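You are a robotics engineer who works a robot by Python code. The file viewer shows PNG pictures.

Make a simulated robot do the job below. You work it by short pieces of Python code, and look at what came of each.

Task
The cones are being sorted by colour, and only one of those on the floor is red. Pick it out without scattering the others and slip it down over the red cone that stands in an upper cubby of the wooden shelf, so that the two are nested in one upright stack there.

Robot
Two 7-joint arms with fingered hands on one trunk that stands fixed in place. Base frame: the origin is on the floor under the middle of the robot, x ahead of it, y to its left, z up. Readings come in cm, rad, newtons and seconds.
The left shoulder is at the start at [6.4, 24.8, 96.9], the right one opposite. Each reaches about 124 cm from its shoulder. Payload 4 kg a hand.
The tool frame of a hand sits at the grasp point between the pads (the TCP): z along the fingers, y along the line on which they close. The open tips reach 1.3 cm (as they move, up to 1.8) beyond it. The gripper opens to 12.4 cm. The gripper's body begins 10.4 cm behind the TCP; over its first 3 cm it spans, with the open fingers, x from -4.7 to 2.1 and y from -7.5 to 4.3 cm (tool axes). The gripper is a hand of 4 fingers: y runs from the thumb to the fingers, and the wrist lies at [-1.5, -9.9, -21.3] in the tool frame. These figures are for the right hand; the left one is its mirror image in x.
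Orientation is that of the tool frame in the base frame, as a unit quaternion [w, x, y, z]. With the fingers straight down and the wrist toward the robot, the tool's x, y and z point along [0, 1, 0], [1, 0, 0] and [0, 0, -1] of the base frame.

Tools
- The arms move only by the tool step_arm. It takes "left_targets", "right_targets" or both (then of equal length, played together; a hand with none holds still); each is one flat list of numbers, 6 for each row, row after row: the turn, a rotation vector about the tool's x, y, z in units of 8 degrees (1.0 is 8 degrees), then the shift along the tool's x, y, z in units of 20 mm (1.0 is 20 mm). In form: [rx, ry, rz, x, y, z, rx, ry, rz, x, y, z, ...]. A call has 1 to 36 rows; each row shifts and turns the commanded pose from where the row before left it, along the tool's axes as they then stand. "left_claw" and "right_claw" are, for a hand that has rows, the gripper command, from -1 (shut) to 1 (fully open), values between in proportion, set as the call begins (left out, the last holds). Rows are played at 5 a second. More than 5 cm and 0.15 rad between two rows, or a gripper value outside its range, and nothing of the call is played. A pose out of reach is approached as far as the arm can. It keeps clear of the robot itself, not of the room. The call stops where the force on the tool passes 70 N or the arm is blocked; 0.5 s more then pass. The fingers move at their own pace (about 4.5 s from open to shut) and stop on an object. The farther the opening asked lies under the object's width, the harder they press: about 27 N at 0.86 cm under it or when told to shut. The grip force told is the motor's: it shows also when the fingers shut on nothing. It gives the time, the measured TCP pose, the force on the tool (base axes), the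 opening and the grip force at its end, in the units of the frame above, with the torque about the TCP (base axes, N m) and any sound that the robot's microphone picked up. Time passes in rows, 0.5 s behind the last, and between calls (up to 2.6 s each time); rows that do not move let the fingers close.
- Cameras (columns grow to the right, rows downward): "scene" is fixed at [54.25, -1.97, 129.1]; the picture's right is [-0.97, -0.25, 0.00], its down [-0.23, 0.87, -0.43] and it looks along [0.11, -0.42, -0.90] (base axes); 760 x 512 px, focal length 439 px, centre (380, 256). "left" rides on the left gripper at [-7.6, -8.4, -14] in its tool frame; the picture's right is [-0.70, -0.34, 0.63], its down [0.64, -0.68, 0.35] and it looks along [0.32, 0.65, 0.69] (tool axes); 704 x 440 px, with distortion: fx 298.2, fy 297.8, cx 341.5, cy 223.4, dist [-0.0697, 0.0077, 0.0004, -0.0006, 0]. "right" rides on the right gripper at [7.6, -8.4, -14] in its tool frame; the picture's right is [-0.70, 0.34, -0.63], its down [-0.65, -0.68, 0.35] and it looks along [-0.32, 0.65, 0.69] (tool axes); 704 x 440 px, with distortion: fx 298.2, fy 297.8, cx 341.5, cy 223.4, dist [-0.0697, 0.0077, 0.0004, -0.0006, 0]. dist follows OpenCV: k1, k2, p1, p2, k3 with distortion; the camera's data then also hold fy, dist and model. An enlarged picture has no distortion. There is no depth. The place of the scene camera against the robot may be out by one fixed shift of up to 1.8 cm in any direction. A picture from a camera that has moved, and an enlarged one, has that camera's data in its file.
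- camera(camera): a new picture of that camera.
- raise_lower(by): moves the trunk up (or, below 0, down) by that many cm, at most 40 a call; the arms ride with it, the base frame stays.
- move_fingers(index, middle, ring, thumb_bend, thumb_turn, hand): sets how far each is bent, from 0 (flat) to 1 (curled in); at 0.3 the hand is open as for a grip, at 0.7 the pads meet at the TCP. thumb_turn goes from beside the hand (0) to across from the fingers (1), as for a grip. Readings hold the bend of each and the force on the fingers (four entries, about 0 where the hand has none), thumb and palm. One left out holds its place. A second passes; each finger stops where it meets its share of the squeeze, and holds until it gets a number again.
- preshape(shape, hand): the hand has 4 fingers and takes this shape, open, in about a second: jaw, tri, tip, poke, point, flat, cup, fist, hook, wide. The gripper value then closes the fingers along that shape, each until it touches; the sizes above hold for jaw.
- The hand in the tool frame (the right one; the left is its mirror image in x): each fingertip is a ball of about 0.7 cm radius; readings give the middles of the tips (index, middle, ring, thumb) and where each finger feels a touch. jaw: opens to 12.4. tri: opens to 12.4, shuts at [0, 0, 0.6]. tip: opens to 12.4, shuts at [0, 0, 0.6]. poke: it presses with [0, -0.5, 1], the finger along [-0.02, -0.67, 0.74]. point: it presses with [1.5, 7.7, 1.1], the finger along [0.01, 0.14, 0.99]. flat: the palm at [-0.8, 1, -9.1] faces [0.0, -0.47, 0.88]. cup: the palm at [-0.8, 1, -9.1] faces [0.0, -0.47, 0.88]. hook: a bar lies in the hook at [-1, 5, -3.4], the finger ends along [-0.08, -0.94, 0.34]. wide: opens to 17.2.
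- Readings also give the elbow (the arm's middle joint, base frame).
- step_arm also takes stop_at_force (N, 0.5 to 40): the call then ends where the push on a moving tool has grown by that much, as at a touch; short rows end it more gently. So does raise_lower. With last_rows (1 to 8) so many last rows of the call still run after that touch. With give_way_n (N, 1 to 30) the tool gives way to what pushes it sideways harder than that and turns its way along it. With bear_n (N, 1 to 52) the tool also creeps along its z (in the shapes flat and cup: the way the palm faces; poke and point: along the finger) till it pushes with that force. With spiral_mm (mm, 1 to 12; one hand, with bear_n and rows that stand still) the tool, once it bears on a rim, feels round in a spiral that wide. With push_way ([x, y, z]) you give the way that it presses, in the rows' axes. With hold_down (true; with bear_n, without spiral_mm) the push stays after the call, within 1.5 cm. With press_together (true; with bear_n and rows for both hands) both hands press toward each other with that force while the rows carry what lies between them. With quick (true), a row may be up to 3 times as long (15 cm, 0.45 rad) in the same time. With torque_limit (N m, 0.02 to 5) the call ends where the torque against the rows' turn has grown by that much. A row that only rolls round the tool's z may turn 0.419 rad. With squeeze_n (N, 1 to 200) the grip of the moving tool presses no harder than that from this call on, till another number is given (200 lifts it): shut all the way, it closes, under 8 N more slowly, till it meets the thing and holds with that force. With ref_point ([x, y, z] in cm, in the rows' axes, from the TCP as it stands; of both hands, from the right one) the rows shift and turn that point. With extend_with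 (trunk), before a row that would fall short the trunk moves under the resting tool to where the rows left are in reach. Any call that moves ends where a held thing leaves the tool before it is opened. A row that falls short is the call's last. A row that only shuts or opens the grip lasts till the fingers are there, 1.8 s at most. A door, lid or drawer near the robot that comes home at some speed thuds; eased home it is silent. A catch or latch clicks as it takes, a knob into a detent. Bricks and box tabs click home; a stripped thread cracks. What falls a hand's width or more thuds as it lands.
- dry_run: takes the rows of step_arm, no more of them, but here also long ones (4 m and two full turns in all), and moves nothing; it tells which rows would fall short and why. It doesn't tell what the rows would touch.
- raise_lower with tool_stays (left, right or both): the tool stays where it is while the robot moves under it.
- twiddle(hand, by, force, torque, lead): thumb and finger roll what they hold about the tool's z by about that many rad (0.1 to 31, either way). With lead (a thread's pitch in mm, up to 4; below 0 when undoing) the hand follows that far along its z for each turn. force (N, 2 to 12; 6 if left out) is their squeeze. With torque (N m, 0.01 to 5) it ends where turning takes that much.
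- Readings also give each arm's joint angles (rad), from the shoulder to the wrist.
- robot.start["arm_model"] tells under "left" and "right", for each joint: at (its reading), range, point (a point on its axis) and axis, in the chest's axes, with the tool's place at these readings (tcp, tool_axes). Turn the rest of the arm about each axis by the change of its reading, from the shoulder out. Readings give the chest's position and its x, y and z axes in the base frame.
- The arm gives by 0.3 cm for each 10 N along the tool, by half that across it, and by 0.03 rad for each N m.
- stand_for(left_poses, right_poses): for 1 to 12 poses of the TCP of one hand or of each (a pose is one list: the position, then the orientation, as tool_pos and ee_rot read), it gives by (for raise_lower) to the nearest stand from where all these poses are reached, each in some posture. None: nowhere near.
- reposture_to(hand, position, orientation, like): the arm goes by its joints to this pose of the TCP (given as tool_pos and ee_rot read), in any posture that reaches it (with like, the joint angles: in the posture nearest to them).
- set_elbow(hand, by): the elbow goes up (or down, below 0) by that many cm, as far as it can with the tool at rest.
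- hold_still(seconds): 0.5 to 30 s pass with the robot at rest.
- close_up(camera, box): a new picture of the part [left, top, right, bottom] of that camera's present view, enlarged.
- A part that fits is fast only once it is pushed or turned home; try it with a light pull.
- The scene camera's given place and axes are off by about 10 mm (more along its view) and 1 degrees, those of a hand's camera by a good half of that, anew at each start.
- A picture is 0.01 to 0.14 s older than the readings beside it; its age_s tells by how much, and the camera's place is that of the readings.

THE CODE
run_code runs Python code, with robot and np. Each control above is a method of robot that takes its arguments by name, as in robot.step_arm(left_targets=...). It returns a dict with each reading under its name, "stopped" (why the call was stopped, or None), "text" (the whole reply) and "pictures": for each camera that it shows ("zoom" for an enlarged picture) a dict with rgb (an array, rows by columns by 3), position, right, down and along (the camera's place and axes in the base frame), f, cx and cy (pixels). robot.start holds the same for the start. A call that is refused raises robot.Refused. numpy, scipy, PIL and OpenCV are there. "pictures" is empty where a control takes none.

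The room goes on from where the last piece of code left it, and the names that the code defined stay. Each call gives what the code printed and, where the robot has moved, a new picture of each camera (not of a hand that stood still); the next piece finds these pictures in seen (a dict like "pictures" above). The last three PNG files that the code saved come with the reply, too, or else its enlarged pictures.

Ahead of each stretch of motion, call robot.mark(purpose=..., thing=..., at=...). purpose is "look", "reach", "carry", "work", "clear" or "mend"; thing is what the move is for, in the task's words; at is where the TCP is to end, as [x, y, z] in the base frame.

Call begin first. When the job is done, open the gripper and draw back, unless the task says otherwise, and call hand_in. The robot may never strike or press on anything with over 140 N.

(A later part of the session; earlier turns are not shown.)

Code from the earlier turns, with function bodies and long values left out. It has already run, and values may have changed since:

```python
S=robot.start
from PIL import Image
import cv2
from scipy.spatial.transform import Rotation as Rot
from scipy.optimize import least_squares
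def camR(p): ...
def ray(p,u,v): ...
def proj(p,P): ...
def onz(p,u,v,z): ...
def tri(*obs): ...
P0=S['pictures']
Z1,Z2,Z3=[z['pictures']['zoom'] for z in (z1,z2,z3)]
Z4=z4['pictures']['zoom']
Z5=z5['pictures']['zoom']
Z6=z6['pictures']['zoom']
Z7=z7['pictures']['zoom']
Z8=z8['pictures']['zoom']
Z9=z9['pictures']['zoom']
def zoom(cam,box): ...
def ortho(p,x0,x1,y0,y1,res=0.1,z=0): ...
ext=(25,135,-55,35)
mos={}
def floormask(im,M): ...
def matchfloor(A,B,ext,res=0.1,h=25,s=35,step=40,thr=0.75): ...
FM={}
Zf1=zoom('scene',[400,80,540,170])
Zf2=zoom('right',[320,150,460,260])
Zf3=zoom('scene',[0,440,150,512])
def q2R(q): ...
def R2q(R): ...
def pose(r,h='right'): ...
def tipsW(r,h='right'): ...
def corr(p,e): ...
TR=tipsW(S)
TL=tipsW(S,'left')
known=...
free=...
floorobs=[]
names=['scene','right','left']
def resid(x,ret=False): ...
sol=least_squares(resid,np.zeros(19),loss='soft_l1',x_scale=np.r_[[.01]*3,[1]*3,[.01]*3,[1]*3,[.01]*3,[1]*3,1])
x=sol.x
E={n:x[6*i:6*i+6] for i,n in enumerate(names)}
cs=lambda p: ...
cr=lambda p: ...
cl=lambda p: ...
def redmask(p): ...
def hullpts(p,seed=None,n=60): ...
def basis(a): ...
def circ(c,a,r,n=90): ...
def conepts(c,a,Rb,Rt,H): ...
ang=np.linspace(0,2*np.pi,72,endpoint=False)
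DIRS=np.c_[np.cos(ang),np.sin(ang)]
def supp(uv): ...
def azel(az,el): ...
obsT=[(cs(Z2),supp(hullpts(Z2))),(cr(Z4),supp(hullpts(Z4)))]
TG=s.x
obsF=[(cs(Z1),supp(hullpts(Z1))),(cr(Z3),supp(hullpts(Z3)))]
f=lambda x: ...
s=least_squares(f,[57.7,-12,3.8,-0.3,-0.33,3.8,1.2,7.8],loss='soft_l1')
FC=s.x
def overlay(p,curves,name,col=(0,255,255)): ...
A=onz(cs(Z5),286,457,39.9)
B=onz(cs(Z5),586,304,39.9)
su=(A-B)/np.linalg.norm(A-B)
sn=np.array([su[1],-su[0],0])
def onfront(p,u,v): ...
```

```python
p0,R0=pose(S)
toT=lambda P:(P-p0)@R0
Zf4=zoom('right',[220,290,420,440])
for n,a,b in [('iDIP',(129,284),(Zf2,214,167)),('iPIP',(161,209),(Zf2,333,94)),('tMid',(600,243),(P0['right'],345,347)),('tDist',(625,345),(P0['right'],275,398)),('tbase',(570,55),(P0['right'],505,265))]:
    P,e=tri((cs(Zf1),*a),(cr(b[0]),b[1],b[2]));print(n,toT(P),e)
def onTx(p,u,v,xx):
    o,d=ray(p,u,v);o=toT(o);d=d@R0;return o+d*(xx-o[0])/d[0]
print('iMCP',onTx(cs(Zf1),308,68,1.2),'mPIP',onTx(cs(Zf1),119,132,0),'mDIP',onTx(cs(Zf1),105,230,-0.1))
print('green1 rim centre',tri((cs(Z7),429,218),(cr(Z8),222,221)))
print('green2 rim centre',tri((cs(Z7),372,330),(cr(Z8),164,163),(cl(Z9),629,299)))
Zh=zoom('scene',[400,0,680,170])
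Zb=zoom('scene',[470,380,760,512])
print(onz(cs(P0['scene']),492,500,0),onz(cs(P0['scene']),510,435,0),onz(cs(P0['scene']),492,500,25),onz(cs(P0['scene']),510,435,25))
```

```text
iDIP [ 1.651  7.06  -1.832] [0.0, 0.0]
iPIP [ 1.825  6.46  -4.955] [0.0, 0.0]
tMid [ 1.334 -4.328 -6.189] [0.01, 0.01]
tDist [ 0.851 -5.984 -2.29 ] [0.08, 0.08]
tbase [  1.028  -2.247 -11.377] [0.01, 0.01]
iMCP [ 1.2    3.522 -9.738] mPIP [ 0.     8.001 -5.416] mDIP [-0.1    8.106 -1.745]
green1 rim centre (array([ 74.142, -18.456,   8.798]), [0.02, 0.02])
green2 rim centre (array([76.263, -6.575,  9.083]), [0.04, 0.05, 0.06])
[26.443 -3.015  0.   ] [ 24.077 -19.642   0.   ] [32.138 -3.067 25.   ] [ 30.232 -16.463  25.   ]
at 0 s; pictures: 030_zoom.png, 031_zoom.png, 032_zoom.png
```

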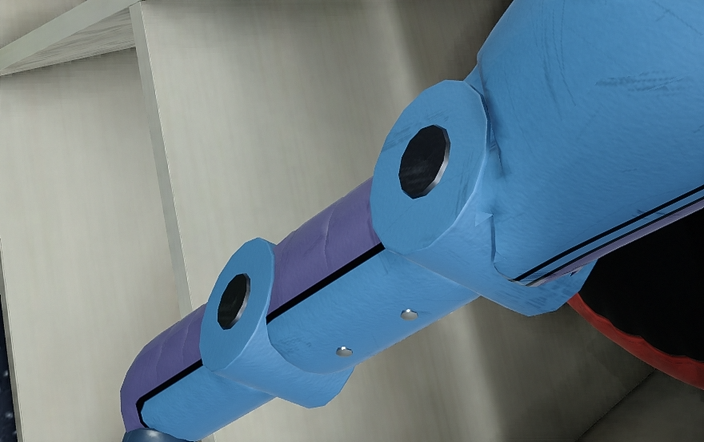

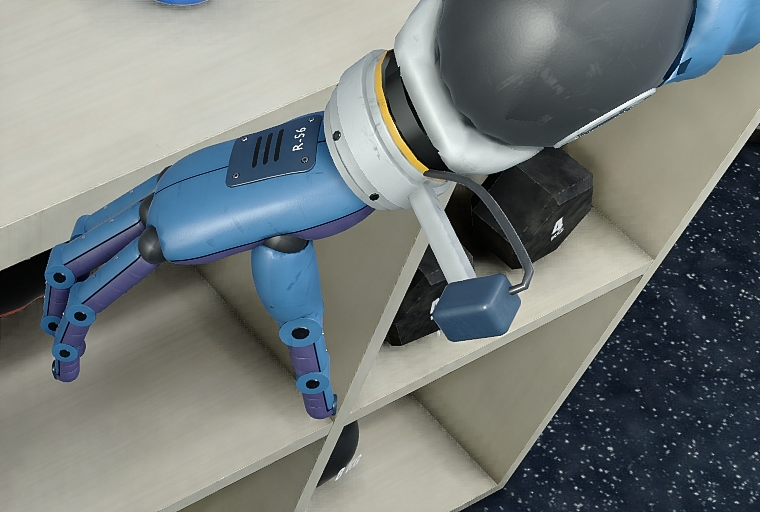

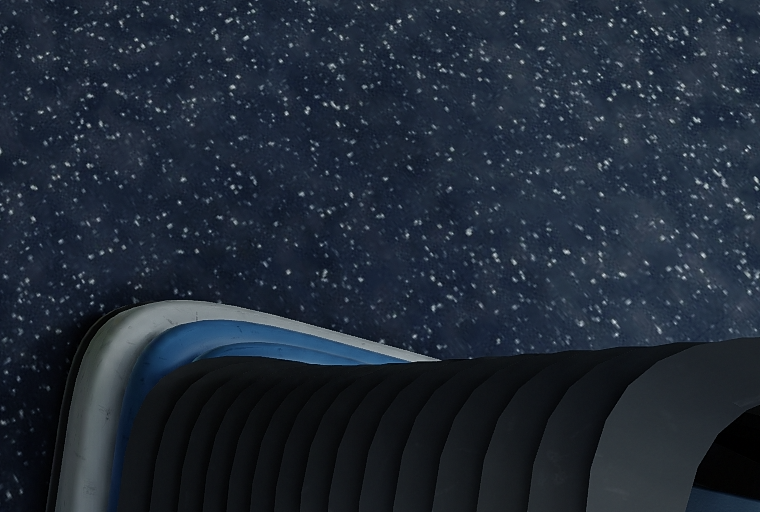

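```python
RB,RT,HC=3.88,1.2,8.0
def rad(h): return 3.75+(RT-3.75)*h/HC
def seg(a,b,ra,rb,n=8):
    t=np.linspace(0,1,n)[:,None];return np.c_[np.array(a)*(1-t)+np.array(b)*t,ra*(1-t)+rb*t]
def hand(w):
    k=(6.93-w)/6.2 # 0 open .. 1 shut
    dz=0.5*4*k*(1-k)
    th=[(0.5,-2.2,-11.3),(0.2,-4.3+1.6*k,-6.2+.3*k),(0,-6+4.3*k,-2.3+.4*k+dz*.6),(0,-w,0.1+0.5*k+dz)]
    T=np.r_[seg(th[0],th[1],1.8,1.35),seg(th[1],th[2],1.3,1.05),seg(th[2],th[3],1.05,0.8)]
    F=[]
    for x0,x1,z1,yy in((1.0,0.8,0.5,0),(-1.3,-0.9,0.5,1.3),(-3.6,-2.55,0,0.5)):
        f=[(x0,3.5,-9.7),((x0+x1)/2,6.46+yy-1.5*k,-5+.7*k),(x1,7.06+yy*.8-4*k,-1.8+.6*k+dz*.6),(x1,w,z1+dz)]
        F+=[seg(f[0],f[1],1.1,1.0),seg(f[1],f[2],1.0,.85),seg(f[2],f[3],.85,.7)]
    body=np.r_[seg((0.5,2.5,-10.8),(0,-3,-15),1.8,2.2),seg((-3,2.5,-10.8),(-2.7,-3,-15),1.8,2.2),seg((-1.5,-5.5,-15.5),(-1.5,-9.9,-21.3),4,5.5),seg((-1.5,-9.9,-21.3),(-1.5,-12,-24),5.5,6.2)]
    cam=np.r_[[[8.1,-9.4,-15,2.6]],seg((2,-7,-16),(8,-9.4,-15),1,1)]
    return {'thumb':T,'fing':np.concatenate(F),'body':body,'cam':cam},dz
def conesurf(c,a,H=8.0,base=0):
    a=np.array(a,float);return np.concatenate([circ(c+a*h,a,3.9 if h<=base+0.1 else rad(h-base),60) for h in np.arange(0,H+base+0.01,0.2)]+[circ(c+a*(H+base),a,0.6,12)])
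from scipy.spatial import cKDTree
blueT=cKDTree(conesurf(np.array([66.3,-8.61,0]),[0,0,1],base=1.35))
heapT=cKDTree(np.r_[conesurf(np.array([74.14,-18.46,9.0]),[0,0,-1]),conesurf(np.array([76.26,-6.57,9.5]),[0,0,-1]),[[x,y,7.8] for x in np.arange(69,100,1.) for y in np.arange(-40,15,1.)],[[x,y,12] for x in np.arange(80,100,1.) for y in np.arange(-25,15,1.)]])
c0=np.array([57.65,-12.02,3.68]);a0=azel(np.radians(-17.1),np.radians(-18.4))
u0=azel(np.radians(-17.1),0);v0=np.array([-u0[1],u0[0],0]);n0=np.cross(v0,a0)
redT=cKDTree(conesurf(c0,a0))
def grasp(pd,phd,h,zc=0.85):
    p,ph=np.radians([pd,phd]);n=np.cos(ph)*n0+np.sin(ph)*v0
    z=np.cos(p)*n-np.sin(p)*a0;x=np.cos(p)*a0+np.sin(p)*n
    R=np.stack([x,np.cross(z,x),z],1);return c0+a0*h-z*zc,R
def clear(P,R,w):
    Hm,_=hand(w);o={}
    for k,s in Hm.items():
        W=P+s[:,:3]@R.T
        o[k]=np.round([(blueT.query(W)[0]-s[:,3]).min(),(heapT.query(W)[0]-s[:,3]).min(),(W[:,2]-s[:,3]).min(),(redT.query(W)[0]-s[:,3]).min()],1)
    return o
print(n0)
for h in (3.0,3.6,4.2):
  for pd in (8,14,20):
    for ph in (0,8,14):
        o=clear(*grasp(pd,ph,h),4.6);print(h,pd,ph,'thumb blue/floor/red',o['thumb'][[0,2,3]],'fing floor/red',o['fing'][2:],'body',o['body'][:2],'cam',o['cam'][:2])
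```

```text
[-0.302  0.093 -0.949]
3.0 8 0 thumb blue/floor/red [-0.4  2.   0.9] fing floor/red [1.6 0.2] body [4.7 4.7] cam [7.5 0.9]
3.0 8 8 thumb blue/floor/red [0.1 2.6 0.9] fing floor/red [1.  0.2] body [5.6 4.8] cam [7.9 1.6]
3.0 8 14 thumb blue/floor/red [0.3 3.1 0.9] fing floor/red [0.5 0.2] body [6.3 4.8] cam [8.3 2.3]
3.0 14 0 thumb blue/floor/red [-0.8  2.   0.9] fing floor/red [1.5 0.3] body [4.3 3.6] cam [ 7.4 -0.3]
3.0 14 8 thumb blue/floor/red [-0.2  2.6  0.9] fing floor/red [0.9 0.3] body [5.2 3.6] cam [8.2 0. ]
3.0 14 14 thumb blue/floor/red [0.1 3.1 0.9] fing floor/red [0.5 0.3] body [5.9 3.6] cam [8.5 0.5]
3.0 20 0 thumb blue/floor/red [-1.1  2.   0.9] fing floor/red [1.4 0.5] body [4.  2.4] cam [ 7.5 -1.6]
3.0 20 8 thumb blue/floor/red [-0.5  2.6  0.9] fing floor/red [0.8 0.4] body [4.9 2.4] cam [ 8.2 -0.8]
3.0 20 14 thumb blue/floor/red [-0.2  3.1  0.9] fing floor/red [0.4 0.4] body [5.6 2.4] cam [ 8.8 -0.8]
3.6 8 0 thumb blue/floor/red [-0.8  1.8  1.1] fing floor/red [1.4 0.5] body [4.6 4.2] cam [7.7 0.3]
3.6 8 8 thumb blue/floor/red [-0.4  2.4  1.1] fing floor/red [0.8 0.5] body [5.5 4.3] cam [8.3 1.1]
3.6 8 14 thumb blue/floor/red [-0.2  2.9  1.1] fing floor/red [0.3 0.5] body [6.2 4.3] cam [8.7 1.7]
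3.6 14 0 thumb blue/floor/red [-1.1  1.8  1.1] fing floor/red [1.3 0.6] body [4.3 3.1] cam [ 7.7 -0.8]
3.6 14 8 thumb blue/floor/red [-0.7  2.4  1.1] fing floor/red [0.7 0.6] body [5.2 3.1] cam [ 8.4 -0.5]
3.6 14 14 thumb blue/floor/red [-0.4  2.9  1.1] fing floor/red [0.3 0.6] body [5.9 3.1] cam [ 9.  -0.1]
3.6 20 0 thumb blue/floor/red [-1.1  1.8  1.1] fing floor/red [1.3 0.7] body [4.1 1.9] cam [ 7.8 -2.1]
3.6 20 8 thumb blue/floor/red [-0.9  2.4  1.1] fing floor/red [0.6 0.7] body [5.  1.9] cam [ 8.5 -1.2]
3.6 20 14 thumb blue/floor/red [-0.6  2.9  1.1] fing floor/red [0.2 0.7] body [5.7 1.9] cam [ 9.1 -1.4]
4.2 8 0 thumb blue/floor/red [-1.1  1.6  1.3] fing floor/red [1.2 0.7] body [4.6 3.7] cam [ 7.8 -0.3]
4.2 8 8 thumb blue/floor/red [-0.9  2.2  1.3] fing floor/red [0.6 0.7] body [5.4 3.8] cam [8.6 0.6]
4.2 8 14 thumb blue/floor/red [-0.7  2.7  1.3] fing floor/red [0.1 0.7] body [6.1 3.8] cam [9.1 1.2]
4.2 14 0 thumb blue/floor/red [-1.1  1.6  1.3] fing floor/red [1.1 0.8] body [4.3 2.5] cam [ 7.9 -1.3]
4.2 14 8 thumb blue/floor/red [-1.   2.2  1.3] fing floor/red [0.5 0.8] body [5.2 2.7] cam [ 8.6 -1.1]
4.2 14 14 thumb blue/floor/red [-0.8  2.7  1.3] fing floor/red [0.1 0.8] body [5.9 2.6] cam [ 9.3 -0.6]
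4.2 20 0 thumb blue/floor/red [-1.1  1.6  1.3] fing floor/red [1.1 0.9] body [4.2 1.3] cam [ 8.2 -2.2]
4.2 20 8 thumb blue/floor/red [-1.   2.2  1.3] fing floor/red [0.5 0.9] body [5.1 1.4] cam [ 8.8 -1.4]
4.2 20 14 thumb blue/floor/red [-1.   2.7  1.3] fing floor/red [0.  0.9] body [5.8 1.4] cam [ 9.4 -1.8]
at 0 s; pictures: none, as the robot has not moved
```

```python
heapT=cKDTree(np.r_[conesurf(np.array([74.14,-18.46,9.2]),[0,0,-1]),conesurf(np.array([76.26,-6.57,9.6]),[0,0,-1]),[[x,y,8.2] for x in np.arange(69,100,1.) for y in np.arange(-40,15,1.)],[[x,y,12] for x in np.arange(87,100,1.) for y in np.arange(-25,15,1.)]])
def grasp(pd,phd,h,psd=0,off=0,zc=0.85):
    p,ph,ps=np.radians([pd,phd,psd]);n=np.cos(ph)*n0+np.sin(ph)*v0
    z=np.cos(p)*n-np.sin(p)*a0;x=np.cos(p)*a0+np.sin(p)*n
    R=np.stack([x,np.cross(z,x),z],1);R=Rot.from_rotvec(-ps*n).as_matrix()@R
    return c0+a0*h-R[:,2]*zc-v0*off,R
def placeclear(P,R):
    # heights of hand parts above the cubby floor when cone seated
    o={}
    for k,s in hand(3.9)[0].items():
        W=P+s[:,:3]@R.T;hh=(W-c0)@a0+0.68;rr=np.linalg.norm(np.cross(W-c0,a0),axis=1)
        d=np.where(rr>16.5,np.hypot(np.maximum(hh,0),rr-16.5),hh)-s[:,3];o[k]=round(d.min(),1)
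    return o
res=[]
for h in (2.4,2.8,3.2,3.6):
 for pd in (6,10,14,18):
  for ph in (6,10,14):
   for ps in (0,5,10):
        P,R=grasp(pd,ph,h,ps,0.4);o=clear(P,R,4.6);pc=placeclear(*grasp(pd,ph,h,ps,0))
        res.append([h,pd,ph,ps,o['thumb'][0],o['thumb'][3],o['fing'][2],o['fing'][3],o['cam'][1],pc['fing'],pc['body']])
res=np.array(res);sc=np.minimum.reduce([res[:,4],res[:,6],res[:,8]*0.5,res[:,9],res[:,10]])
print('h p phi psi | thumb-blue thumb-red fing-floor fing-red cam-heap | place fing, body');print(res[np.argsort(-sc)[:20]])
```

```text
h p phi psi | thumb-blue thumb-red fing-floor fing-red cam-heap | place fing, body
[[ 2.4 18.  10.  10.   0.7  0.1  0.7  1.1  1.4  0.8  1.7]
 [ 2.4 14.   6.  10.   0.7  0.1  1.   1.1  2.2  0.7  0.6]
 [ 2.8 14.  10.  10.   0.7  0.2  0.6  1.3  2.1  1.1  1. ]
 [ 2.4 14.  10.  10.   1.   0.1  0.7  1.1  2.3  0.7  0.6]
 [ 2.8 14.  10.   5.   0.5  0.4  0.7  0.9  1.4  0.7  1.5]
 [ 2.8 18.  10.  10.   0.5  0.2  0.6  1.3  1.2  1.2  2.1]
 [ 3.2 14.  10.  10.   0.5  0.3  0.5  1.4  2.   1.5  1.4]
 [ 2.4 18.  14.   5.   0.8  0.3  0.5  0.8  1.   0.4  2.2]
 [ 2.8 10.   6.   5.   0.5  0.3  1.   0.9  2.1  0.7  0.4]
 [ 2.4 18.  14.  10.   1.   0.1  0.4  1.1  1.6  0.8  1.7]
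 [ 2.8 10.  10.   5.   0.7  0.3  0.7  0.9  2.5  0.7  0.4]
 [ 2.8 10.  14.   5.   0.9  0.4  0.5  0.9  3.   0.7  0.4]
 [ 2.8 14.  14.   5.   0.7  0.4  0.4  0.9  2.   0.7  1.5]
 [ 2.8 14.  14.   0.   0.5  0.5  0.5  0.6  1.8  0.4  1.6]
 [ 2.4 14.  14.  10.   1.3  0.1  0.4  1.1  2.6  0.7  0.6]
 [ 2.4 18.   6.  10.   0.4  0.1  1.   1.1  1.4  0.8  1.7]
 [ 2.8 18.  14.   5.   0.5  0.4  0.4  1.   0.9  0.8  2.6]
 [ 3.2 10.  10.   5.   0.4  0.5  0.6  1.1  2.3  1.1  0.8]
 [ 2.8 14.   6.  10.   0.4  0.2  0.9  1.3  2.   1.1  1. ]
 [ 3.6 10.  10.  10.   0.4  0.4  0.4  1.5  2.8  1.8  0.7]]
at 0 s; pictures: none, as the robot has not moved
```

```python
PG,RG=grasp(14,10,2.9,7,0.15)
print(PG,RG,clear(PG,RG,4.5),placeclear(PG,RG))
PG0,_=grasp(14,10,2.9,7,0)
cT=(c0-PG0)@RG;aT=a0@RG;print('cone in tool',cT,aT)
def placepose(cT,aT,head,base):
    # cone axis up, tool z heading given
    f=np.array([0,0,1.])-aT*aT[2];f/=np.linalg.norm(f)
    Mt=np.stack([f,np.cross(aT,f),aT],1);F=azel(np.radians(head),0);Z=np.array([0,0,1.])
    R=np.stack([F,np.cross(Z,F),Z],1)@Mt.T;return base-R@cT,R
TB=np.array([90.40,-51.66,39.89])
for head in (-5,-20,-35):
    PP,RP=placepose(cT,aT,head,TB+[0,0,0.68]);print(head,PP,'wrist',PP+RP@[-1.5,-9.9,-21.3])
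    print(robot.stand_for(right_poses=[list(PG)+R2q(RG),list(PP)+R2q(RP),list(PP+[0,0,10])+R2q(RP)])['text'])
def rowsfor(P,R,poses):
    rows=[]
    for P2,R2 in poses:
        rows+=list(Rot.from_matrix(R.T@R2).as_rotvec()/np.radians(8))+list(R.T@(P2-P)/2.0);P,R=P2,R2
    return [float(r) for r in rows]
print(robot.dry_run(right_targets=rowsfor(p0,R0,[(PG+[-3,0,14],RG),(PG,RG)])))
```

```text
[ 60.633 -13.219   3.475] [[ 0.854 -0.229 -0.467]
 [-0.097 -0.952  0.289]
 [-0.511 -0.202 -0.836]] {'thumb': array([0.4, 2.9, 2.9, 0.5]), 'fing': array([6.2, 3.3, 0.6, 0.8]), 'body': array([5.5, 3.2, 9.9, 7.2]), 'cam': array([ 7.7,  1.7, 11.2, 14.2])} {'thumb': np.float64(2.3), 'fing': np.float64(1.0), 'body': np.float64(1.4), 'cam': np.float64(7.8)}
cone in tool [-2.793 -0.353  1.546] [ 0.963  0.122 -0.24 ]
-5 [ 89.578 -51.588  43.674] wrist [ 69.166 -40.132  46.138]
by: -10.0
-20 [ 89.625 -51.378  43.674] wrist [ 72.873 -35.029  46.138]
by: -10.0
-35 [ 89.724 -51.187  43.674] wrist [ 77.775 -31.06   46.138]
by: -10.0
{'stopped': None, 'text': 'every row is in reach\nright fingertips at the last pose, as now bent (base frame): [[59.6, -19.8, 1.4], [58.1, -19.6, 2.2], [56.9, -19.7, 3.5], [62.3, -6.7, 4.9]]', 'every row is in reach': '', 'right fingertips at the last pose, as now bent (base frame)': [[59.6, -19.8, 1.4], [58.1, -19.6, 2.2], [56.9, -19.7, 3.5], [62.3, -6.7, 4.9]], 'pictures': {}}
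at 0 s; pictures: scene
```

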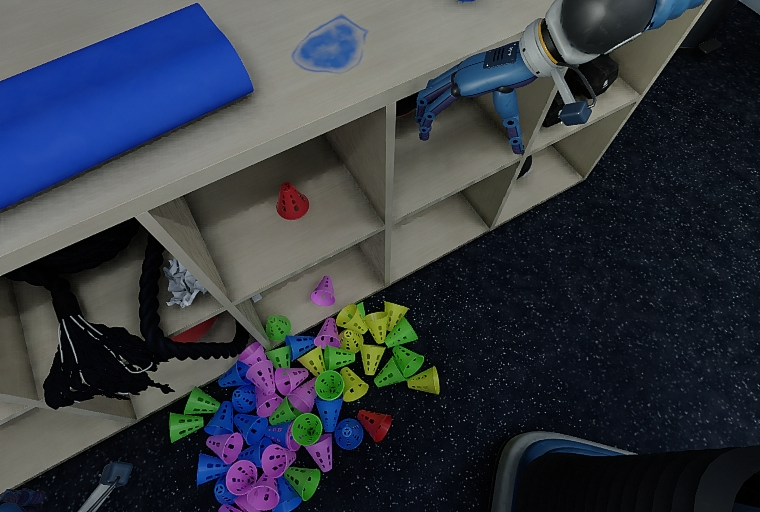

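```python
AM=S['arm_model']['right'];qa=np.array(AM['at']);QR=np.array(AM['range']);JP=np.array(AM['point']);JA=np.array(AM['axis']);JA/=np.linalg.norm(JA,axis=1)[:,None]
def chest(r): return np.array(r['chest position'],float),np.array(r['chest axes']).T
def fk(q,ch):
    R=np.eye(3);t=np.zeros(3);pts=[];axs=[]
    for i in range(7):
        pts.append(R@JP[i]+t);axs.append(R@JA[i])
        Ri=Rot.from_rotvec(JA[i]*(q[i]-qa[i])).as_matrix();t=t+R@(JP[i]-Ri@JP[i]);R=R@Ri
    cp,cR=ch
    return cp+cR@(R@np.array(AM['tcp'])+t),cR@R@np.array(AM['tool_axes']).T,cp+np.array(pts)@cR.T,np.array(axs)@cR.T
def ik(q,P,R,ch):
    q=np.array(q,float)
    for it in range(60):
        p,Rq,pts,axs=fk(q,ch);e=np.r_[(P-p)/30,Rot.from_matrix(R@Rq.T).as_rotvec()]
        if np.linalg.norm(e)<1e-3:break
        J=np.r_[np.cross(axs,p-pts).T/30,axs.T];dq=J.T@np.linalg.solve(J@J.T+1e-3*np.eye(6),e)
        q=np.clip(q+dq*min(1,0.2/np.abs(dq).max()),QR[:,0],QR[:,1])
    return q,np.linalg.norm(e)
print(fk(qa,chest(S))[:3])
from scipy.spatial.transform import Slerp
def bez(pts,t):
    pts=[np.array(p,float) for p in pts]
    while len(pts)>1: pts=[a*(1-t)+b*t for a,b in zip(pts[:-1],pts[1:])]
    return pts[0]
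def rint(Ra,Rb,t): return Ra@Rot.from_rotvec(Rot.from_matrix(Ra.T@Rb).as_rotvec()*t).as_matrix()
def simpath(q,poses,ch,every=3):
    for i,(P,R) in enumerate(poses):
        q,e=ik(q,P,R,ch);pts=fk(q,ch)[2]
        s=np.concatenate(list(hand(5.5)[0].values()));dh=(-((P+s[:,:3]@R.T-B)@sn)-s[:,3]).min()
        if i%every==0 or i==len(poses)-1: print(i,P.round(1),q.round(2),round(e,3),'elb',pts[3].round(0),'front gap elbow/wrist/hand',(-(pts[[3,5]]-B)@sn).round(0),round(dh))
    return q
PRE=PG-RG[:,2]*11
path1=[(bez([p0,[52,-25,55],PRE-RG[:,2]*8+[-3,0,8],PRE],t),rint(R0,RG,t)) for t in np.linspace(0,1,22)[1:]]+[(PG,RG)]
for dzc in (0,-10):
    ch=chest(S);ch=(ch[0]+[0,0,dzc],ch[1]);qg=simpath(qa,path1,ch)
PP,RP=placepose(cT,aT,-15,TB+[0,0,0.68])
PO=PP+[0,0,11]
path2=[(bez([PG,PG+[-3,0,25],PO-sn*38+[0,0,3],PO-sn*20],t),rint(RG,RP,t)) for t in np.linspace(0,1,22)[1:]]+[(PO-sn*10,RP),(PO,RP),(PP,RP)]
simpath(qg,path2,ch)
```

```text
(array([ 53.957, -48.721,  77.78 ]), array([[ 0.   ,  1.   ,  0.004],
       [ 1.   ,  0.   , -0.002],
       [-0.002,  0.004, -1.   ]]), array([[  6.582, -16.197,  96.952],
       [  6.582, -24.737,  96.959],
       [  5.058, -39.214, 102.548],
       [  5.082, -73.57 , 115.113],
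       [ 19.068, -67.993, 110.379],
       [ 43.982, -50.184,  99.067],
       [ 47.304, -50.191,  94.688]]))
0 [ 53.9 -45.7  74. ] [ 0.4   1.81 -0.29  2.39  1.05 -0.95  1.1 ] 0.0 elb [  9. -76. 108.] front gap elbow/wrist/hand [26. 21.] 7
3 [ 54.5 -37.1  64. ] [ 0.58  1.11 -0.41  2.4   0.69 -1.7   1.14] 0.0 elb [ 17. -71.  75.] front gap elbow/wrist/hand [23. 27.] 12
6 [ 56.3 -30.4  53.9] [ 0.64  0.85 -0.63  2.25  0.45 -1.92  1.31] 0.0 elb [ 22. -62.  64.] front gap elbow/wrist/hand [25. 30.] 15
9 [ 59.  -25.3  43.8] [ 0.65  0.65 -0.73  2.01  0.32 -2.    1.47] 0.0 elb [ 25. -54.  58.] front gap elbow/wrist/hand [29. 30.] 16
12 [ 61.7 -21.5  34.1] [ 0.68  0.49 -0.79  1.72  0.29 -2.01  1.64] 0.001 elb [ 28. -47.  55.] front gap elbow/wrist/hand [32. 29.] 17
15 [ 64.1 -18.9  25.1] [ 0.71  0.34 -0.76  1.39  0.28 -1.98  1.77] 0.0 elb [ 30. -40.  53.] front gap elbow/wrist/hand [36. 26.] 18
18 [ 65.6 -17.2  17.2] [ 0.76  0.19 -0.71  1.03  0.28 -1.91  1.89] 0.0 elb [ 33. -32.  53.] front gap elbow/wrist/hand [39. 23.] 17
21 [ 60.6 -13.2   3.5] [ 0.81 -0.   -0.68  0.49  0.27 -1.62  1.98] 0.0 elb [ 36. -22.  54.] front gap elbow/wrist/hand [44. 28.] 21
0 [ 53.9 -45.7  74. ] [ 0.48  1.96 -0.19  2.37  1.33 -0.93  1.  ] 0.0 elb [  6. -73. 106.] front gap elbow/wrist/hand [29. 21.] 7
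3 [ 54.5 -37.1  64. ] [-0.22  2.1   0.29  2.43  1.09 -1.08  1.63] 0.0 elb [ 22. -69. 109.] front gap elbow/wrist/hand [21. 27.] 12
6 [ 56.3 -30.4  53.9] [-0.63  2.37  0.49  2.32  1.1  -1.14  2.07] 0.0 elb [ 39. -60. 108.] front gap elbow/wrist/hand [16. 30.] 15
9 [ 59.  -25.3  43.8] [-0.9   2.56  0.59  2.12  1.24 -1.18  2.29] 0.0 elb [ 49. -52. 102.] front gap elbow/wrist/hand [14. 30.] 16
12 [ 61.7 -21.5  34.1] [-1.15  2.57  0.77  1.86  1.36 -1.3   2.35] 0.135 elb [ 51. -51.  91.] front gap elbow/wrist/hand [13. 26.] 17
15 [ 64.1 -18.9  25.1] [-1.15  2.57  0.73  1.63  1.58 -1.24  2.41] 0.589 elb [ 51. -51.  91.] front gap elbow/wrist/hand [13. 15.] 18
18 [ 65.6 -17.2  17.2] [-1.15  2.57  0.69  1.45  1.81 -1.2   2.43] 0.967 elb [ 51. -51.  91.] front gap elbow/wrist/hand [13.  6.] 17
21 [ 60.6 -13.2   3.5] [-1.15  2.57  0.61  1.39  1.94 -1.04  2.55] 1.488 elb [ 51. -51.  91.] front gap elbow/wrist/hand [13.  2.] 21
0 [ 60.3 -13.3   7.1] [-1.15  2.57  0.63  1.47  1.83 -1.05  2.69] 1.325 elb [ 51. -51.  91.] front gap elbow/wrist/hand [13.  6.] 23
3 [ 59.8 -14.4  18. ] [-1.15  2.57  0.71  1.71  1.51 -1.17  3.  ] 0.852 elb [ 51. -51.  91.] front gap elbow/wrist/hand [13. 18.] 25
6 [ 60.3 -16.7  28.5] [-1.15  2.57  0.86  1.92  1.25 -1.47  3.  ] 0.56 elb [ 52. -51.  91.] front gap elbow/wrist/hand [13. 29.] 25
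9 [ 61.8 -19.9  38.1] [-1.15  2.53  1.05  2.09  1.02 -1.82  3.  ] 0.645 elb [ 51. -52.  92.] front gap elbow/wrist/hand [13. 37.] 23
12 [ 64.2 -24.   46.1] [-1.15  2.42  1.17  2.21  0.76 -2.01  3.  ] 0.684 elb [ 48. -57.  92.] front gap elbow/wrist/hand [12. 38.] 18
15 [ 67.6 -28.6  51.8] [-1.15  2.34  1.18  2.24  0.47 -2.01  3.  ] 0.672 elb [ 45. -60.  91.] front gap elbow/wrist/hand [11. 36.] 12
18 [ 72.  -33.8  54.7] [-1.15  2.27  1.16  2.2   0.15 -2.01  3.  ] 0.742 elb [ 43. -62.  91.] front gap elbow/wrist/hand [11. 31.] 6
21 [ 82.5 -44.4  54.7] [-1.15  2.19  1.16  1.95  0.02 -1.92  3.  ] 0.799 elb [ 39. -65.  90.] front gap elbow/wrist/hand [11. 17.] -9
23 [ 89.6 -51.4  43.7] [-1.15  2.22  1.12  1.69  0.   -1.74  3.  ] 1.143 elb [ 41. -64.  91.] front gap elbow/wrist/hand [11.  6.] -19
at 0 s; pictures: none, as the robot has not moved
```

```python
for nm,(P,R) in {'G':(PG,RG),'PRE':(PRE,RG),'PP':(PP,RP),'PO':(PO,RP)}.items(): print(nm,robot.stand_for(right_poses=[list(P)+R2q(R)])['text'])
# approach direction check
for nm,dv in {'toolz':-RG[:,2],'up':np.array([0,0,1.]),'up-v':np.array([0,0,1.])-0.18*v0,'up-v+u':np.array([0,0,1.])-0.18*v0+0.2*u0}.items():
    dv=dv/np.linalg.norm(dv);o=[clear(PG+dv*d,RG,4.5) for d in np.arange(0,12,0.5)]
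    print(nm,{k:np.min([c[k] for c in o],0) for k in o[0]})
AD=np.array([0,0,1.])-0.18*v0+0.2*u0;AD/=np.linalg.norm(AD);PRE=PG+AD*9
def ss(t): t=np.clip(t,0,1);return t*t*(3-2*t)
# yaw about vertical then tilt
Rt=Rot.align_vectors([RG[:,2]],[R0[:,2]])[0];Ry=Rt.inv().as_matrix()@RG
def R1(t): return Rot.from_rotvec(Rt.as_rotvec()*t**2.5).as_matrix()@rint(R0,Ry,t)
path1=[(bez([p0,[54,-30,58],PRE+AD*18,PRE],t),R1(t)) for t in np.linspace(0,1,15)[1:]]+[(PG,RG)]
qg=simpath(qa,path1,chest(S),2)
path2=[(PG+AD*8,RG)]+[(bez([PG+AD*8,PG+AD*30,PO-sn*38+[0,0,3],PO-sn*20],t),rint(RG,RP,t)) for t in np.linspace(0,1,14)[1:]]+[(PO-sn*10,RP),(PO,RP),(PP,RP)]
simpath(qg,path2,chest(S),2)
print(robot.dry_run(right_targets=rowsfor(p0,R0,path1+[(PG-[0,0,1.5],RG)]+path2))['text'])
```

```text
G by: -10.0
PRE by: -10.0
PP by: -10.0
PO by: 0.0
toolz {'thumb': array([0.4, 2.9, 2.9, 0.5]), 'fing': array([6.2, 3.3, 0.6, 0.8]), 'body': array([5.5, 3.2, 9.9, 7.2]), 'cam': array([ 7.7,  1.7, 11.2, 14.2])}
up {'thumb': array([0.4, 2.9, 2.9, 0.5]), 'fing': array([6.2, 3.3, 0.6, 0.7]), 'body': array([5.5, 3.2, 9.9, 7.2]), 'cam': array([ 7.7,  1.7, 11.2, 14.2])}
up-v {'thumb': array([0.4, 2.9, 2.9, 0.4]), 'fing': array([6.2, 3.3, 0.6, 0.8]), 'body': array([5.5, 3.2, 9.9, 7.2]), 'cam': array([ 7.7,  1.7, 11.2, 14.2])}
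up-v+u {'thumb': array([0.4, 2.9, 2.9, 0.5]), 'fing': array([6.2, 3.3, 0.6, 0.8]), 'body': array([5.5, 3.2, 9.9, 7.2]), 'cam': array([ 7.7,  1.7, 11.2, 14.2])}
0 [ 54.2 -45.   73. ] [ 0.4   1.75 -0.29  2.4   0.97 -1.    1.17] 0.0 elb [  9. -76. 106.] front gap elbow/wrist/hand [25. 22.] 7
2 [ 55.2 -37.9  63.8] [ 0.48  1.14 -0.36  2.42  0.59 -1.6   1.22] 0.0 elb [ 15. -71.  75.] front gap elbow/wrist/hand [24. 27.] 11
4 [ 56.9 -31.7  54. ] [ 0.54  0.88 -0.57  2.31  0.31 -1.8   1.39] 0.0 elb [ 19. -63.  64.] front gap elbow/wrist/hand [27. 31.] 14
6 [ 58.8 -26.5  44. ] [ 0.54  0.67 -0.67  2.1   0.15 -1.89  1.56] 0.0 elb [ 21. -55.  57.] front gap elbow/wrist/hand [32. 33.] 16
8 [ 60.6 -22.2  34.1] [ 0.54  0.49 -0.69  1.84  0.09 -1.93  1.71] 0.0 elb [ 22. -47.  53.] front gap elbow/wrist/hand [36. 32.] 18
10 [ 61.9 -18.7  24.7] [ 0.57  0.32 -0.66  1.53  0.1  -1.94  1.84] 0.0 elb [ 24. -39.  50.] front gap elbow/wrist/hand [41. 30.] 20
12 [ 62.2 -16.2  16.1] [ 0.63  0.17 -0.59  1.15  0.15 -1.93  1.93] 0.0 elb [ 28. -31.  50.] front gap elbow/wrist/hand [43. 27.] 21
14 [ 60.6 -13.2   3.5] [ 0.8  -0.02 -0.57  0.49  0.16 -1.63  1.95] 0.001 elb [ 35. -21.  54.] front gap elbow/wrist/hand [45. 28.] 21
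0 [ 61.7 -15.   11.2] [ 0.7   0.08 -0.56  0.87  0.17 -1.88  1.96] 0.0 elb [ 31. -27.  51.] front gap elbow/wrist/hand [44. 26.] 19
2 [ 62.8 -17.3  21.2] [ 0.58  0.21 -0.57  1.36  0.08 -2.    2.1 ] 0.0 elb [ 25. -33.  49.] front gap elbow/wrist/hand [44. 29.] 20
4 [ 63.6 -19.7  31. ] [ 0.51  0.28 -0.56  1.68 -0.09 -2.01  2.18] 0.056 elb [ 22. -37.  49.] front gap elbow/wrist/hand [44. 32.] 21
6 [ 64.6 -22.5  40. ] [ 0.42  0.24 -0.46  1.9  -0.41 -2.01  2.1 ] 0.001 elb [ 18. -36.  47.] front gap elbow/wrist/hand [48. 35.] 19
8 [ 66.1 -25.8  47.4] [ 0.41  0.32 -0.49  2.03 -0.55 -1.93  2.19] 0.0 elb [ 17. -39.  48.] front gap elbow/wrist/hand [45. 37.] 15
10 [ 68.7 -29.7  52.6] [ 0.4   0.4  -0.5   2.07 -0.69 -1.8   2.33] 0.0 elb [ 16. -43.  49.] front gap elbow/wrist/hand [43. 36.] 11
12 [ 72.7 -34.6  54.9] [ 0.4   0.47 -0.5   1.99 -0.84 -1.62  2.55] 0.0 elb [ 16. -47.  51.] front gap elbow/wrist/hand [41. 32.] 5
14 [ 82.5 -44.4  54.7] [ 0.51  0.53 -0.45  1.73 -0.84 -1.4   2.73] 0.0 elb [ 21. -50.  53.] front gap elbow/wrist/hand [36. 19.] -9
16 [ 89.6 -51.4  43.7] [ 0.61  0.49 -0.47  1.33 -0.9  -1.18  2.96] 0.001 elb [ 25. -48.  54.] front gap elbow/wrist/hand [34.  9.] -19
right hand would fall short: row 25, 26, 27, 28 (row 25: joint 6, 7 at its end (1 is at the shoulder); short by 3.0 cm and 0.105 rad; another posture of the arm reaches the last pose; with extend_with the robot looks for a place from which the rows are in reach)
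right fingertips at the last pose, as now bent (base frame): [[88.7, -58.2, 45.3], [88.3, -58.3, 43.7], [87.3, -58.4, 42.2], [91.3, -44.8, 43.0]]
at 0 s; pictures: scene
```

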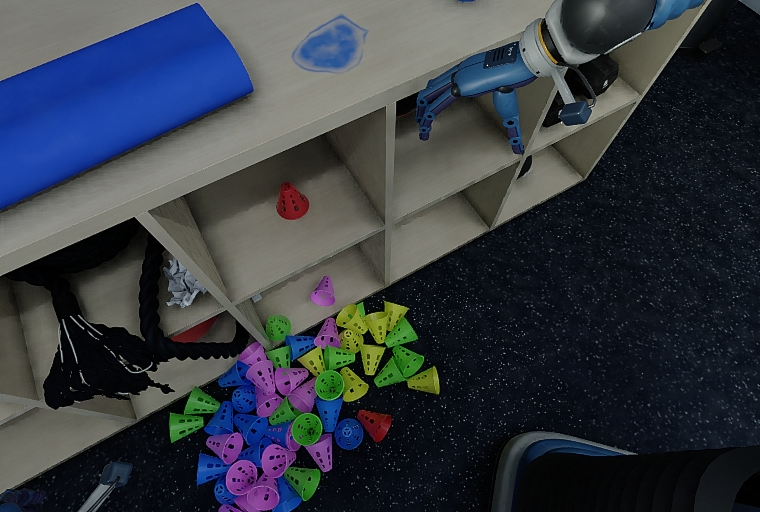

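```python
def ikfree(q,P,R,ch,q2=None):
    q=np.array(q,float)
    if q2 is not None: q[2]=q2
    for it in range(200):
        p,Rq,pts,axs=fk(q,ch);e=np.r_[(P-p)/30,Rot.from_matrix(R@Rq.T).as_rotvec()]
        if np.linalg.norm(e)<1e-3:break
        J=np.r_[np.cross(axs,p-pts).T/30,axs.T]
        if q2 is not None: J[:,2]=0
        dq=J.T@np.linalg.solve(J@J.T+1e-4*np.eye(6),e);q=q+dq*min(1,0.2/np.abs(dq).max())
    return q,np.linalg.norm(e)
for dzc in (0,-10):
    ch=chest(S);ch=(ch[0]+[0,0,dzc],ch[1])
    for q2 in (0,-0.5,-1.0):
        q,e=ikfree([0.8,0,-.57,.6,.16,-1.63,1.95],PG,RG,ch,q2);print('G',dzc,q.round(2),round(e,3),fk(q,ch)[2][3].round(0))
    for head in (10,-5,-20,-35,-50):
        P_,R_=placepose(cT,aT,head,TB+[0,0,0.68])
        for q2 in (0,-0.5,-1.0):
            q,e=ikfree([0.61,.49,-.47,1.33,-.9,-1.18,2.96],P_,R_,ch,q2);print(dzc,head,q.round(2),round(e,3),fk(q,ch)[2][3].round(0))
```

```text
G 0 [ 0.76 -0.16  0.    0.49 -0.42 -1.61  1.81] 0.0 [ 34. -17.  53.]
G 0 [ 0.79 -0.04 -0.5   0.49  0.09 -1.63  1.93] 0.0 [ 35. -21.  54.]
G 0 [ 0.87  0.05 -1.    0.49  0.59 -1.59  2.06] 0.0 [ 38. -24.  55.]
0 10 [ 0.45  0.34  0.    1.38 -0.94 -0.43  2.62] 0.0 [ 19. -42.  49.]
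0 10 [ 0.55  0.67 -0.5   1.38 -0.87 -0.73  3.04] 0.0 [ 21. -56.  58.]
0 10 [ 0.79  0.86 -1.    1.38 -0.73 -0.92  3.3 ] 0.0 [ 26. -62.  66.]
0 -5 [ 0.49  0.24  0.    1.37 -1.12 -0.7   2.71] 0.0 [ 21. -37.  48.]
0 -5 [ 0.58  0.58 -0.5   1.37 -0.86 -1.02  2.98] 0.0 [ 23. -52.  56.]
0 -5 [ 0.82  0.77 -1.    1.37 -0.63 -1.21  3.22] 0.001 [ 29. -59.  64.]
0 -20 [ 0.56  0.15  0.    1.3  -1.27 -0.96  2.79] 0.001 [ 25. -33.  49.]
0 -20 [ 0.65  0.47 -0.5   1.3  -0.9  -1.28  2.97] 0.0 [ 27. -47.  54.]
0 -20 [ 0.86  0.67 -1.    1.3  -0.57 -1.47  3.19] 0.001 [ 32. -55.  63.]
0 -35 [ 0.66  0.09  0.    1.16 -1.37 -1.22  2.87] 0.0 [ 30. -29.  51.]
0 -35 [ 0.74  0.37 -0.5   1.16 -0.93 -1.51  3.  ] 0.0 [ 32. -42.  55.]
0 -35 [ 0.93  0.56 -1.    1.16 -0.52 -1.7   3.2 ] 0.001 [ 36. -50.  62.]
0 -50 [ 0.8   0.05  0.    0.95 -1.42 -1.48  2.97] 0.0 [ 36. -27.  54.]
0 -50 [ 0.86  0.27 -0.5   0.95 -0.94 -1.72  3.07] 0.001 [ 37. -37.  57.]
0 -50 [ 1.02  0.43 -1.    0.95 -0.46 -1.87  3.26] 0.0 [ 41. -44.  63.]
G -10 [ 0.59 -0.18  0.    0.98 -0.49 -1.9   1.66] 0.0 [ 26. -15.  40.]
G -10 [ 0.66  0.06 -0.5   0.98  0.11 -1.96  1.95] 0.0 [ 29. -26.  40.]
G -10 [ 0.82  0.24 -1.    0.98  0.66 -1.86  2.2 ] 0.0 [ 35. -34.  44.]
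-10 10 [ 0.46  0.39  0.    1.57 -0.62 -0.56  2.32] 0.0 [ 19. -45.  40.]
-10 10 [ 0.57  0.78 -0.5   1.57 -0.64 -0.82  2.86] 0.0 [ 21. -60.  51.]
-10 10 [ 0.85  0.97 -1.    1.57 -0.56 -0.98  3.16] 0.0 [ 26. -66.  61.]
-10 -5 [ 0.5   0.28  0.    1.56 -0.9  -0.8   2.46] 0.0 [ 22. -39.  39.]
-10 -5 [ 0.61  0.67 -0.5   1.56 -0.7  -1.12  2.83] 0.0 [ 24. -56.  49.]
-10 -5 [ 0.88  0.88 -1.    1.56 -0.51 -1.29  3.1 ] 0.0 [ 29. -63.  59.]
-10 -20 [ 0.57  0.17  0.    1.49 -1.12 -1.03  2.56] 0.0 [ 25. -34.  39.]
-10 -20 [ 0.67  0.55 -0.5   1.49 -0.78 -1.38  2.82] 0.001 [ 27. -51.  47.]
-10 -20 [ 0.92  0.77 -1.    1.49 -0.48 -1.56  3.08] 0.0 [ 32. -59.  57.]
-10 -35 [ 0.66  0.1   0.    1.36 -1.29 -1.27  2.66] 0.001 [ 30. -30.  41.]
-10 -35 [ 0.76  0.44 -0.5   1.36 -0.86 -1.61  2.84] 0.001 [ 32. -45.  46.]
-10 -35 [ 0.98  0.65 -1.    1.36 -0.47 -1.8   3.08] 0.0 [ 36. -54.  56.]
-10 -50 [ 0.79  0.05  0.    1.18 -1.4  -1.51  2.76] 0.0 [ 35. -27.  44.]
-10 -50 [ 0.86  0.34 -0.5   1.18 -0.92 -1.81  2.89] 0.0 [ 37. -41.  48.]
-10 -50 [ 1.06  0.53 -1.    1.18 -0.44 -1.99  3.12] 0.0 [ 41. -49.  56.]
at 0 s; pictures: none, as the robot has not moved
```

```python
def carry(PG,RG,PP,RP,n=13,ex=1.0,lift=6):
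    PO=PP+[0,0,10]
    out=[(PG+AD*lift,RG)]
    for t in np.linspace(0,1,n+1)[1:]:
        out.append((bez([PG+AD*lift,PG+AD*20+[2,0,0],PO-sn*34+[2,2,2],PO-sn*14],t),rint(RG,RP,1-(1-t)**ex)))
    return out+[(PO,RP),(PP,RP)]
for head in (-8,-18,-28):
  for ex in (1.6,2.2):
    PP,RP=placepose(cT,aT,head,TB+[0,0,0.68]);path2=carry(PG,RG,PP,RP,ex=ex)
    print(head,ex,robot.dry_run(right_targets=rowsfor(p0,R0,path1+path2))['text'].split('\n')[0])
PP,RP=placepose(cT,aT,-15,TB+[0,0,0.68]);path2=carry(PG,RG,PP,RP,ex=2)
simpath(qg,path2,chest(S),1)
```

```text
-8 1.6 every row is in reach
-8 2.2 every row is in reach
-18 1.6 every row is in reach
-18 2.2 every row is in reach
-28 1.6 every row is in reach
-28 2.2 every row is in reach
0 [ 61.4 -14.6   9.3] [ 0.72  0.06 -0.56  0.8   0.17 -1.83  1.96] 0.0 elb [ 32. -26.  51.] front gap elbow/wrist/hand [44. 26.] 19
1 [ 62.3 -15.4  12.7] [ 0.6   0.14 -0.6   1.14  0.06 -1.83  2.13] 0.0 elb [ 26. -30.  49.] front gap elbow/wrist/hand [45. 30.] 22
2 [ 63.1 -16.3  16.7] [ 0.52  0.2  -0.64  1.36 -0.07 -1.81  2.27] 0.0 elb [ 22. -33.  48.] front gap elbow/wrist/hand [46. 34.] 23
3 [ 64.  -17.5  21.1] [ 0.48  0.26 -0.68  1.52 -0.21 -1.8   2.39] 0.0 elb [ 20. -36.  48.] front gap elbow/wrist/hand [46. 37.] 23
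4 [ 64.9 -18.9  25.7] [ 0.45  0.31 -0.72  1.63 -0.35 -1.79  2.49] 0.0 elb [ 19. -38.  48.] front gap elbow/wrist/hand [45. 40.] 21
5 [ 65.8 -20.4  30.4] [ 0.44  0.35 -0.75  1.72 -0.48 -1.79  2.57] 0.0 elb [ 18. -40.  49.] front gap elbow/wrist/hand [44. 41.] 19
6 [ 66.9 -22.2  35. ] [ 0.44  0.4  -0.77  1.79 -0.59 -1.79  2.64] 0.0 elb [ 18. -42.  49.] front gap elbow/wrist/hand [43. 41.] 17
7 [ 68.  -24.2  39.5] [ 0.45  0.44 -0.78  1.83 -0.68 -1.78  2.68] 0.0 elb [ 18. -44.  50.] front gap elbow/wrist/hand [41. 41.] 15
8 [ 69.4 -26.5  43.6] [ 0.47  0.48 -0.77  1.87 -0.75 -1.77  2.72] 0.0 elb [ 18. -46.  51.] front gap elbow/wrist/hand [39. 39.] 13
9 [ 70.9 -29.   47.2] [ 0.48  0.52 -0.76  1.89 -0.79 -1.75  2.75] 0.0 elb [ 19. -48.  52.] front gap elbow/wrist/hand [38. 37.] 10
10 [ 72.7 -31.7  50.2] [ 0.5   0.56 -0.74  1.89 -0.81 -1.72  2.78] 0.0 elb [ 20. -50.  53.] front gap elbow/wrist/hand [36. 34.] 7
11 [ 74.7 -34.7  52.3] [ 0.52  0.59 -0.72  1.88 -0.81 -1.68  2.8 ] 0.0 elb [ 21. -52.  55.] front gap elbow/wrist/hand [34. 31.] 3
12 [ 77.  -38.   53.5] [ 0.55  0.62 -0.69  1.84 -0.79 -1.63  2.83] 0.0 elb [ 21. -53.  56.] front gap elbow/wrist/hand [33. 27.] -1
13 [ 79.7 -41.6  53.7] [ 0.57  0.65 -0.67  1.79 -0.76 -1.57  2.85] 0.0 elb [ 22. -54.  57.] front gap elbow/wrist/hand [31. 23.] -5
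14 [ 89.6 -51.4  53.7] [ 0.7   0.66 -0.63  1.52 -0.68 -1.35  2.89] 0.0 elb [ 27. -55.  60.] front gap elbow/wrist/hand [27.  9.] -19
15 [ 89.6 -51.4  43.7] [ 0.64  0.54 -0.57  1.33 -0.84 -1.23  3.  ] 0.001 elb [ 26. -50.  56.] front gap elbow/wrist/hand [31.  9.] -19
at 0 s; pictures: scene
```

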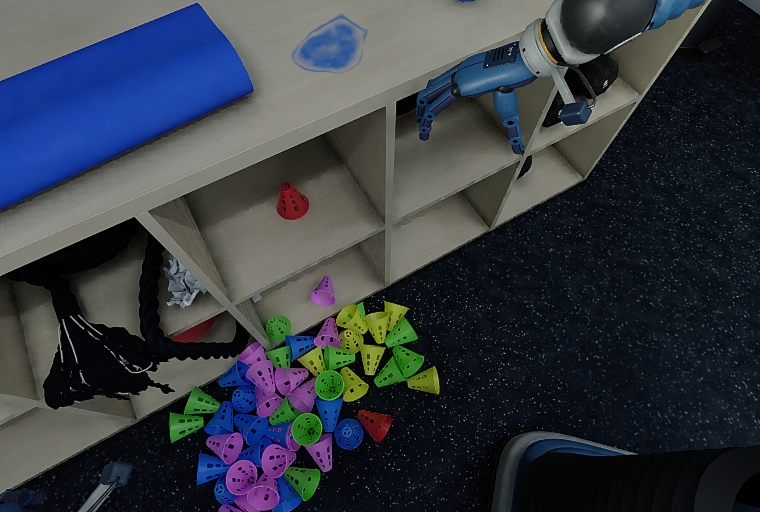

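```python
def resample(fn,n,ease=True,wrot=25):
    ts=np.linspace(0,1,301);ps=[fn(t) for t in ts]
    d=[0]+[np.hypot(np.linalg.norm(b[0]-a[0]),wrot*Rot.from_matrix(a[1].T@b[1]).magnitude()) for a,b in zip(ps[:-1],ps[1:])]
    d=np.cumsum(d);d/=d[-1]
    k=(np.arange(n)+0.5)/n;v=np.minimum(1,np.minimum(k,1-k)/0.2+0.05) if ease else np.ones(n);s=np.cumsum(v)/v.sum()
    return [fn(float(np.interp(x,d,ts))) for x in s]
def chk(rows):
    r=np.array(rows).reshape(-1,6);return len(r),np.linalg.norm(r[:,:3],axis=1).max()*np.radians(8),np.linalg.norm(r[:,3:],axis=1).max()*2
poses=resample(lambda t:(bez([p0,[54,-30,58],PRE+AD*18,PRE],t),R1(t)),30)
rows=rowsfor(p0,R0,poses);print(chk(rows));d=robot.dry_run(right_targets=rows)['text'];print(d)
if d.startswith('every'):
    robot.mark(purpose='reach',thing='red cone on the floor',at=[float(v) for v in PG])
    r=robot.step_arm(right_targets=rows,right_claw=0.24);print(r['text']);r1=r
    print(PRE,pose(r)[0],Rot.from_matrix(RG.T@pose(r)[1]).as_rotvec())
```

```text
(30, np.float64(0.09030850960766629), np.float64(3.1794179537615572))
every row is in reach
right fingertips at the last pose, as now bent (base frame): [[60.7, -21.8, 10.1], [59.3, -21.6, 10.9], [58.1, -21.7, 12.2], [63.4, -8.7, 13.6]]
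time_s: 7.4
left_tool_pos: [88.57, 11.76, 67.92]
left_ee_rot: [-0.001, 0.707, 0.707, 0.0]
left_ft_force: [0.2, -0.1, -0.1]
left_wrist_torque: [-0.01, 0.01, -0.03]
left_finger_gap: 12.38
left_grip_force: 0.1
left_shape: jaw
left_bend: [0.3, 0.3, 0.3, 0.3, 0.98]
left_finger forces: [0.1, 0.0, 0.0, 0.1, 0.0, 0.0]
left_fingertips: [[-0.83, 6.9, 0.5], [0.95, 6.93, 0.53], [2.61, 7.06, 0.02], [-0.04, -6.93, 0.12]]
left_joint angles: [1.07, 0.262, -0.52, 1.658, 0.302, -1.66, 0.527]
left_elbow: [44.87, 36.46, 63.77]
right_tool_pos: [61.84, -15.38, 12.19]
right_ee_rot: [-0.129, 0.954, -0.086, -0.255]
right_ft_force: [-0.6, -0.5, 0.1]
right_wrist_torque: [-0.03, 0.01, -0.02]
right_finger_gap: 7.64
right_grip_force: 0.0
right_shape: jaw
right_bend: [0.45, 0.45, 0.45, 0.46, 0.99]
right_finger forces: [0.0, 0.1, 0.0, 0.1, 0.0, 0.1]
right_fingertips: [[0.81, 4.59, 0.5], [-0.95, 4.46, 0.57], [-2.51, 4.67, 0.01], [0.07, -4.6, 0.49]]
right_joint angles: [0.742, 0.166, -0.735, 0.941, 0.38, -1.89, 2.054]
right_elbow: [32.29, -31.09, 52.29]
right joints allow a turn about the tool's z of: [0.873, -3.665]
trunk travel left (down, up): [-14.2, 33.6]
chest position: [3.16, 0.03, 97.77]
chest axes: [[0.9625, 0.0, -0.2714], [0.0, 1.0, -0.0002], [0.2714, 0.0002, 0.9625]]
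[ 61.834 -15.225  12.166] [ 61.84 -15.38  12.19] [0.001 0.002 0.001]
at 7 s; pictures: scene, right
```

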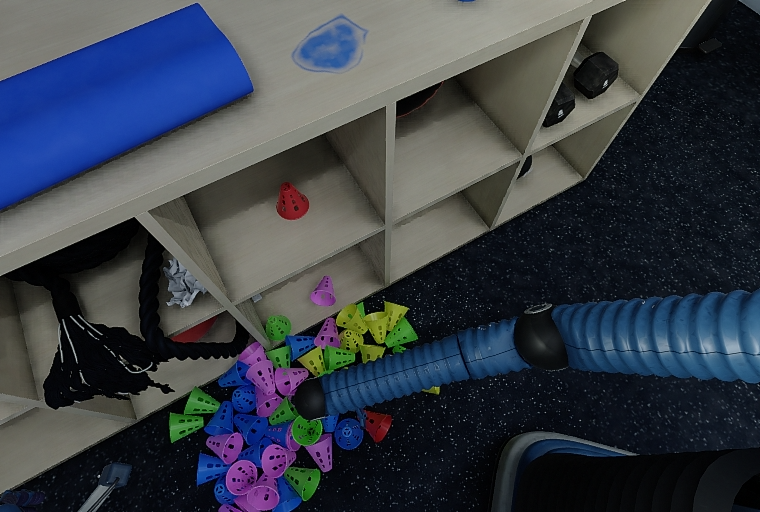

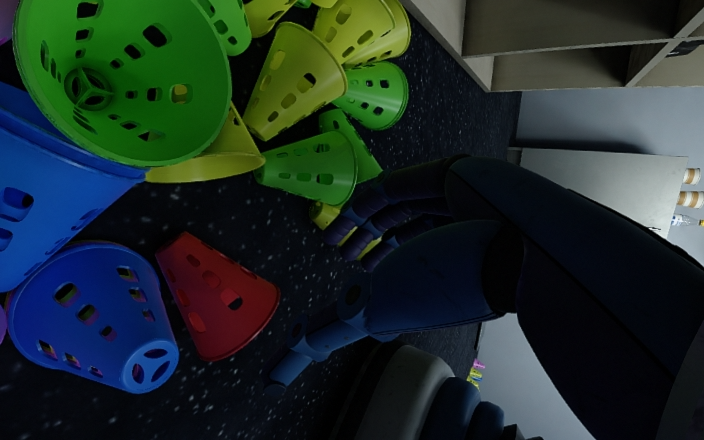

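```python
Za=zoom('right',[0,200,320,420]);Zb_=zoom('right',[240,140,520,420]);Zs=zoom('scene',[270,360,420,460])
pR=seen['right']
overlay(cr(Za),[conepts(c0,a0,RB,RT,HC),conepts(np.array([66.3,-8.61,1.35]),[0,0,1],RB,RT,HC),tipsW(r)],'o1.png')
def bright(p,g=0.5):
    q=dict(p);q['rgb']=(255*(p['rgb']/255.)**g).astype(np.uint8);return q
p1,Rr1=pose(r)
Hm=hand(4.6)[0]
overlay(bright(cr(Zb_)),[p1+Hm['thumb'][:,:3]@Rr1.T,p1+Hm['fing'][:,:3]@Rr1.T,tipsW(r)],'o2.png')
Image.fromarray(Zs['rgb']).save('o3.png')
```

```text
at 7 s; pictures: o1.png, o2.png, o3.png
```

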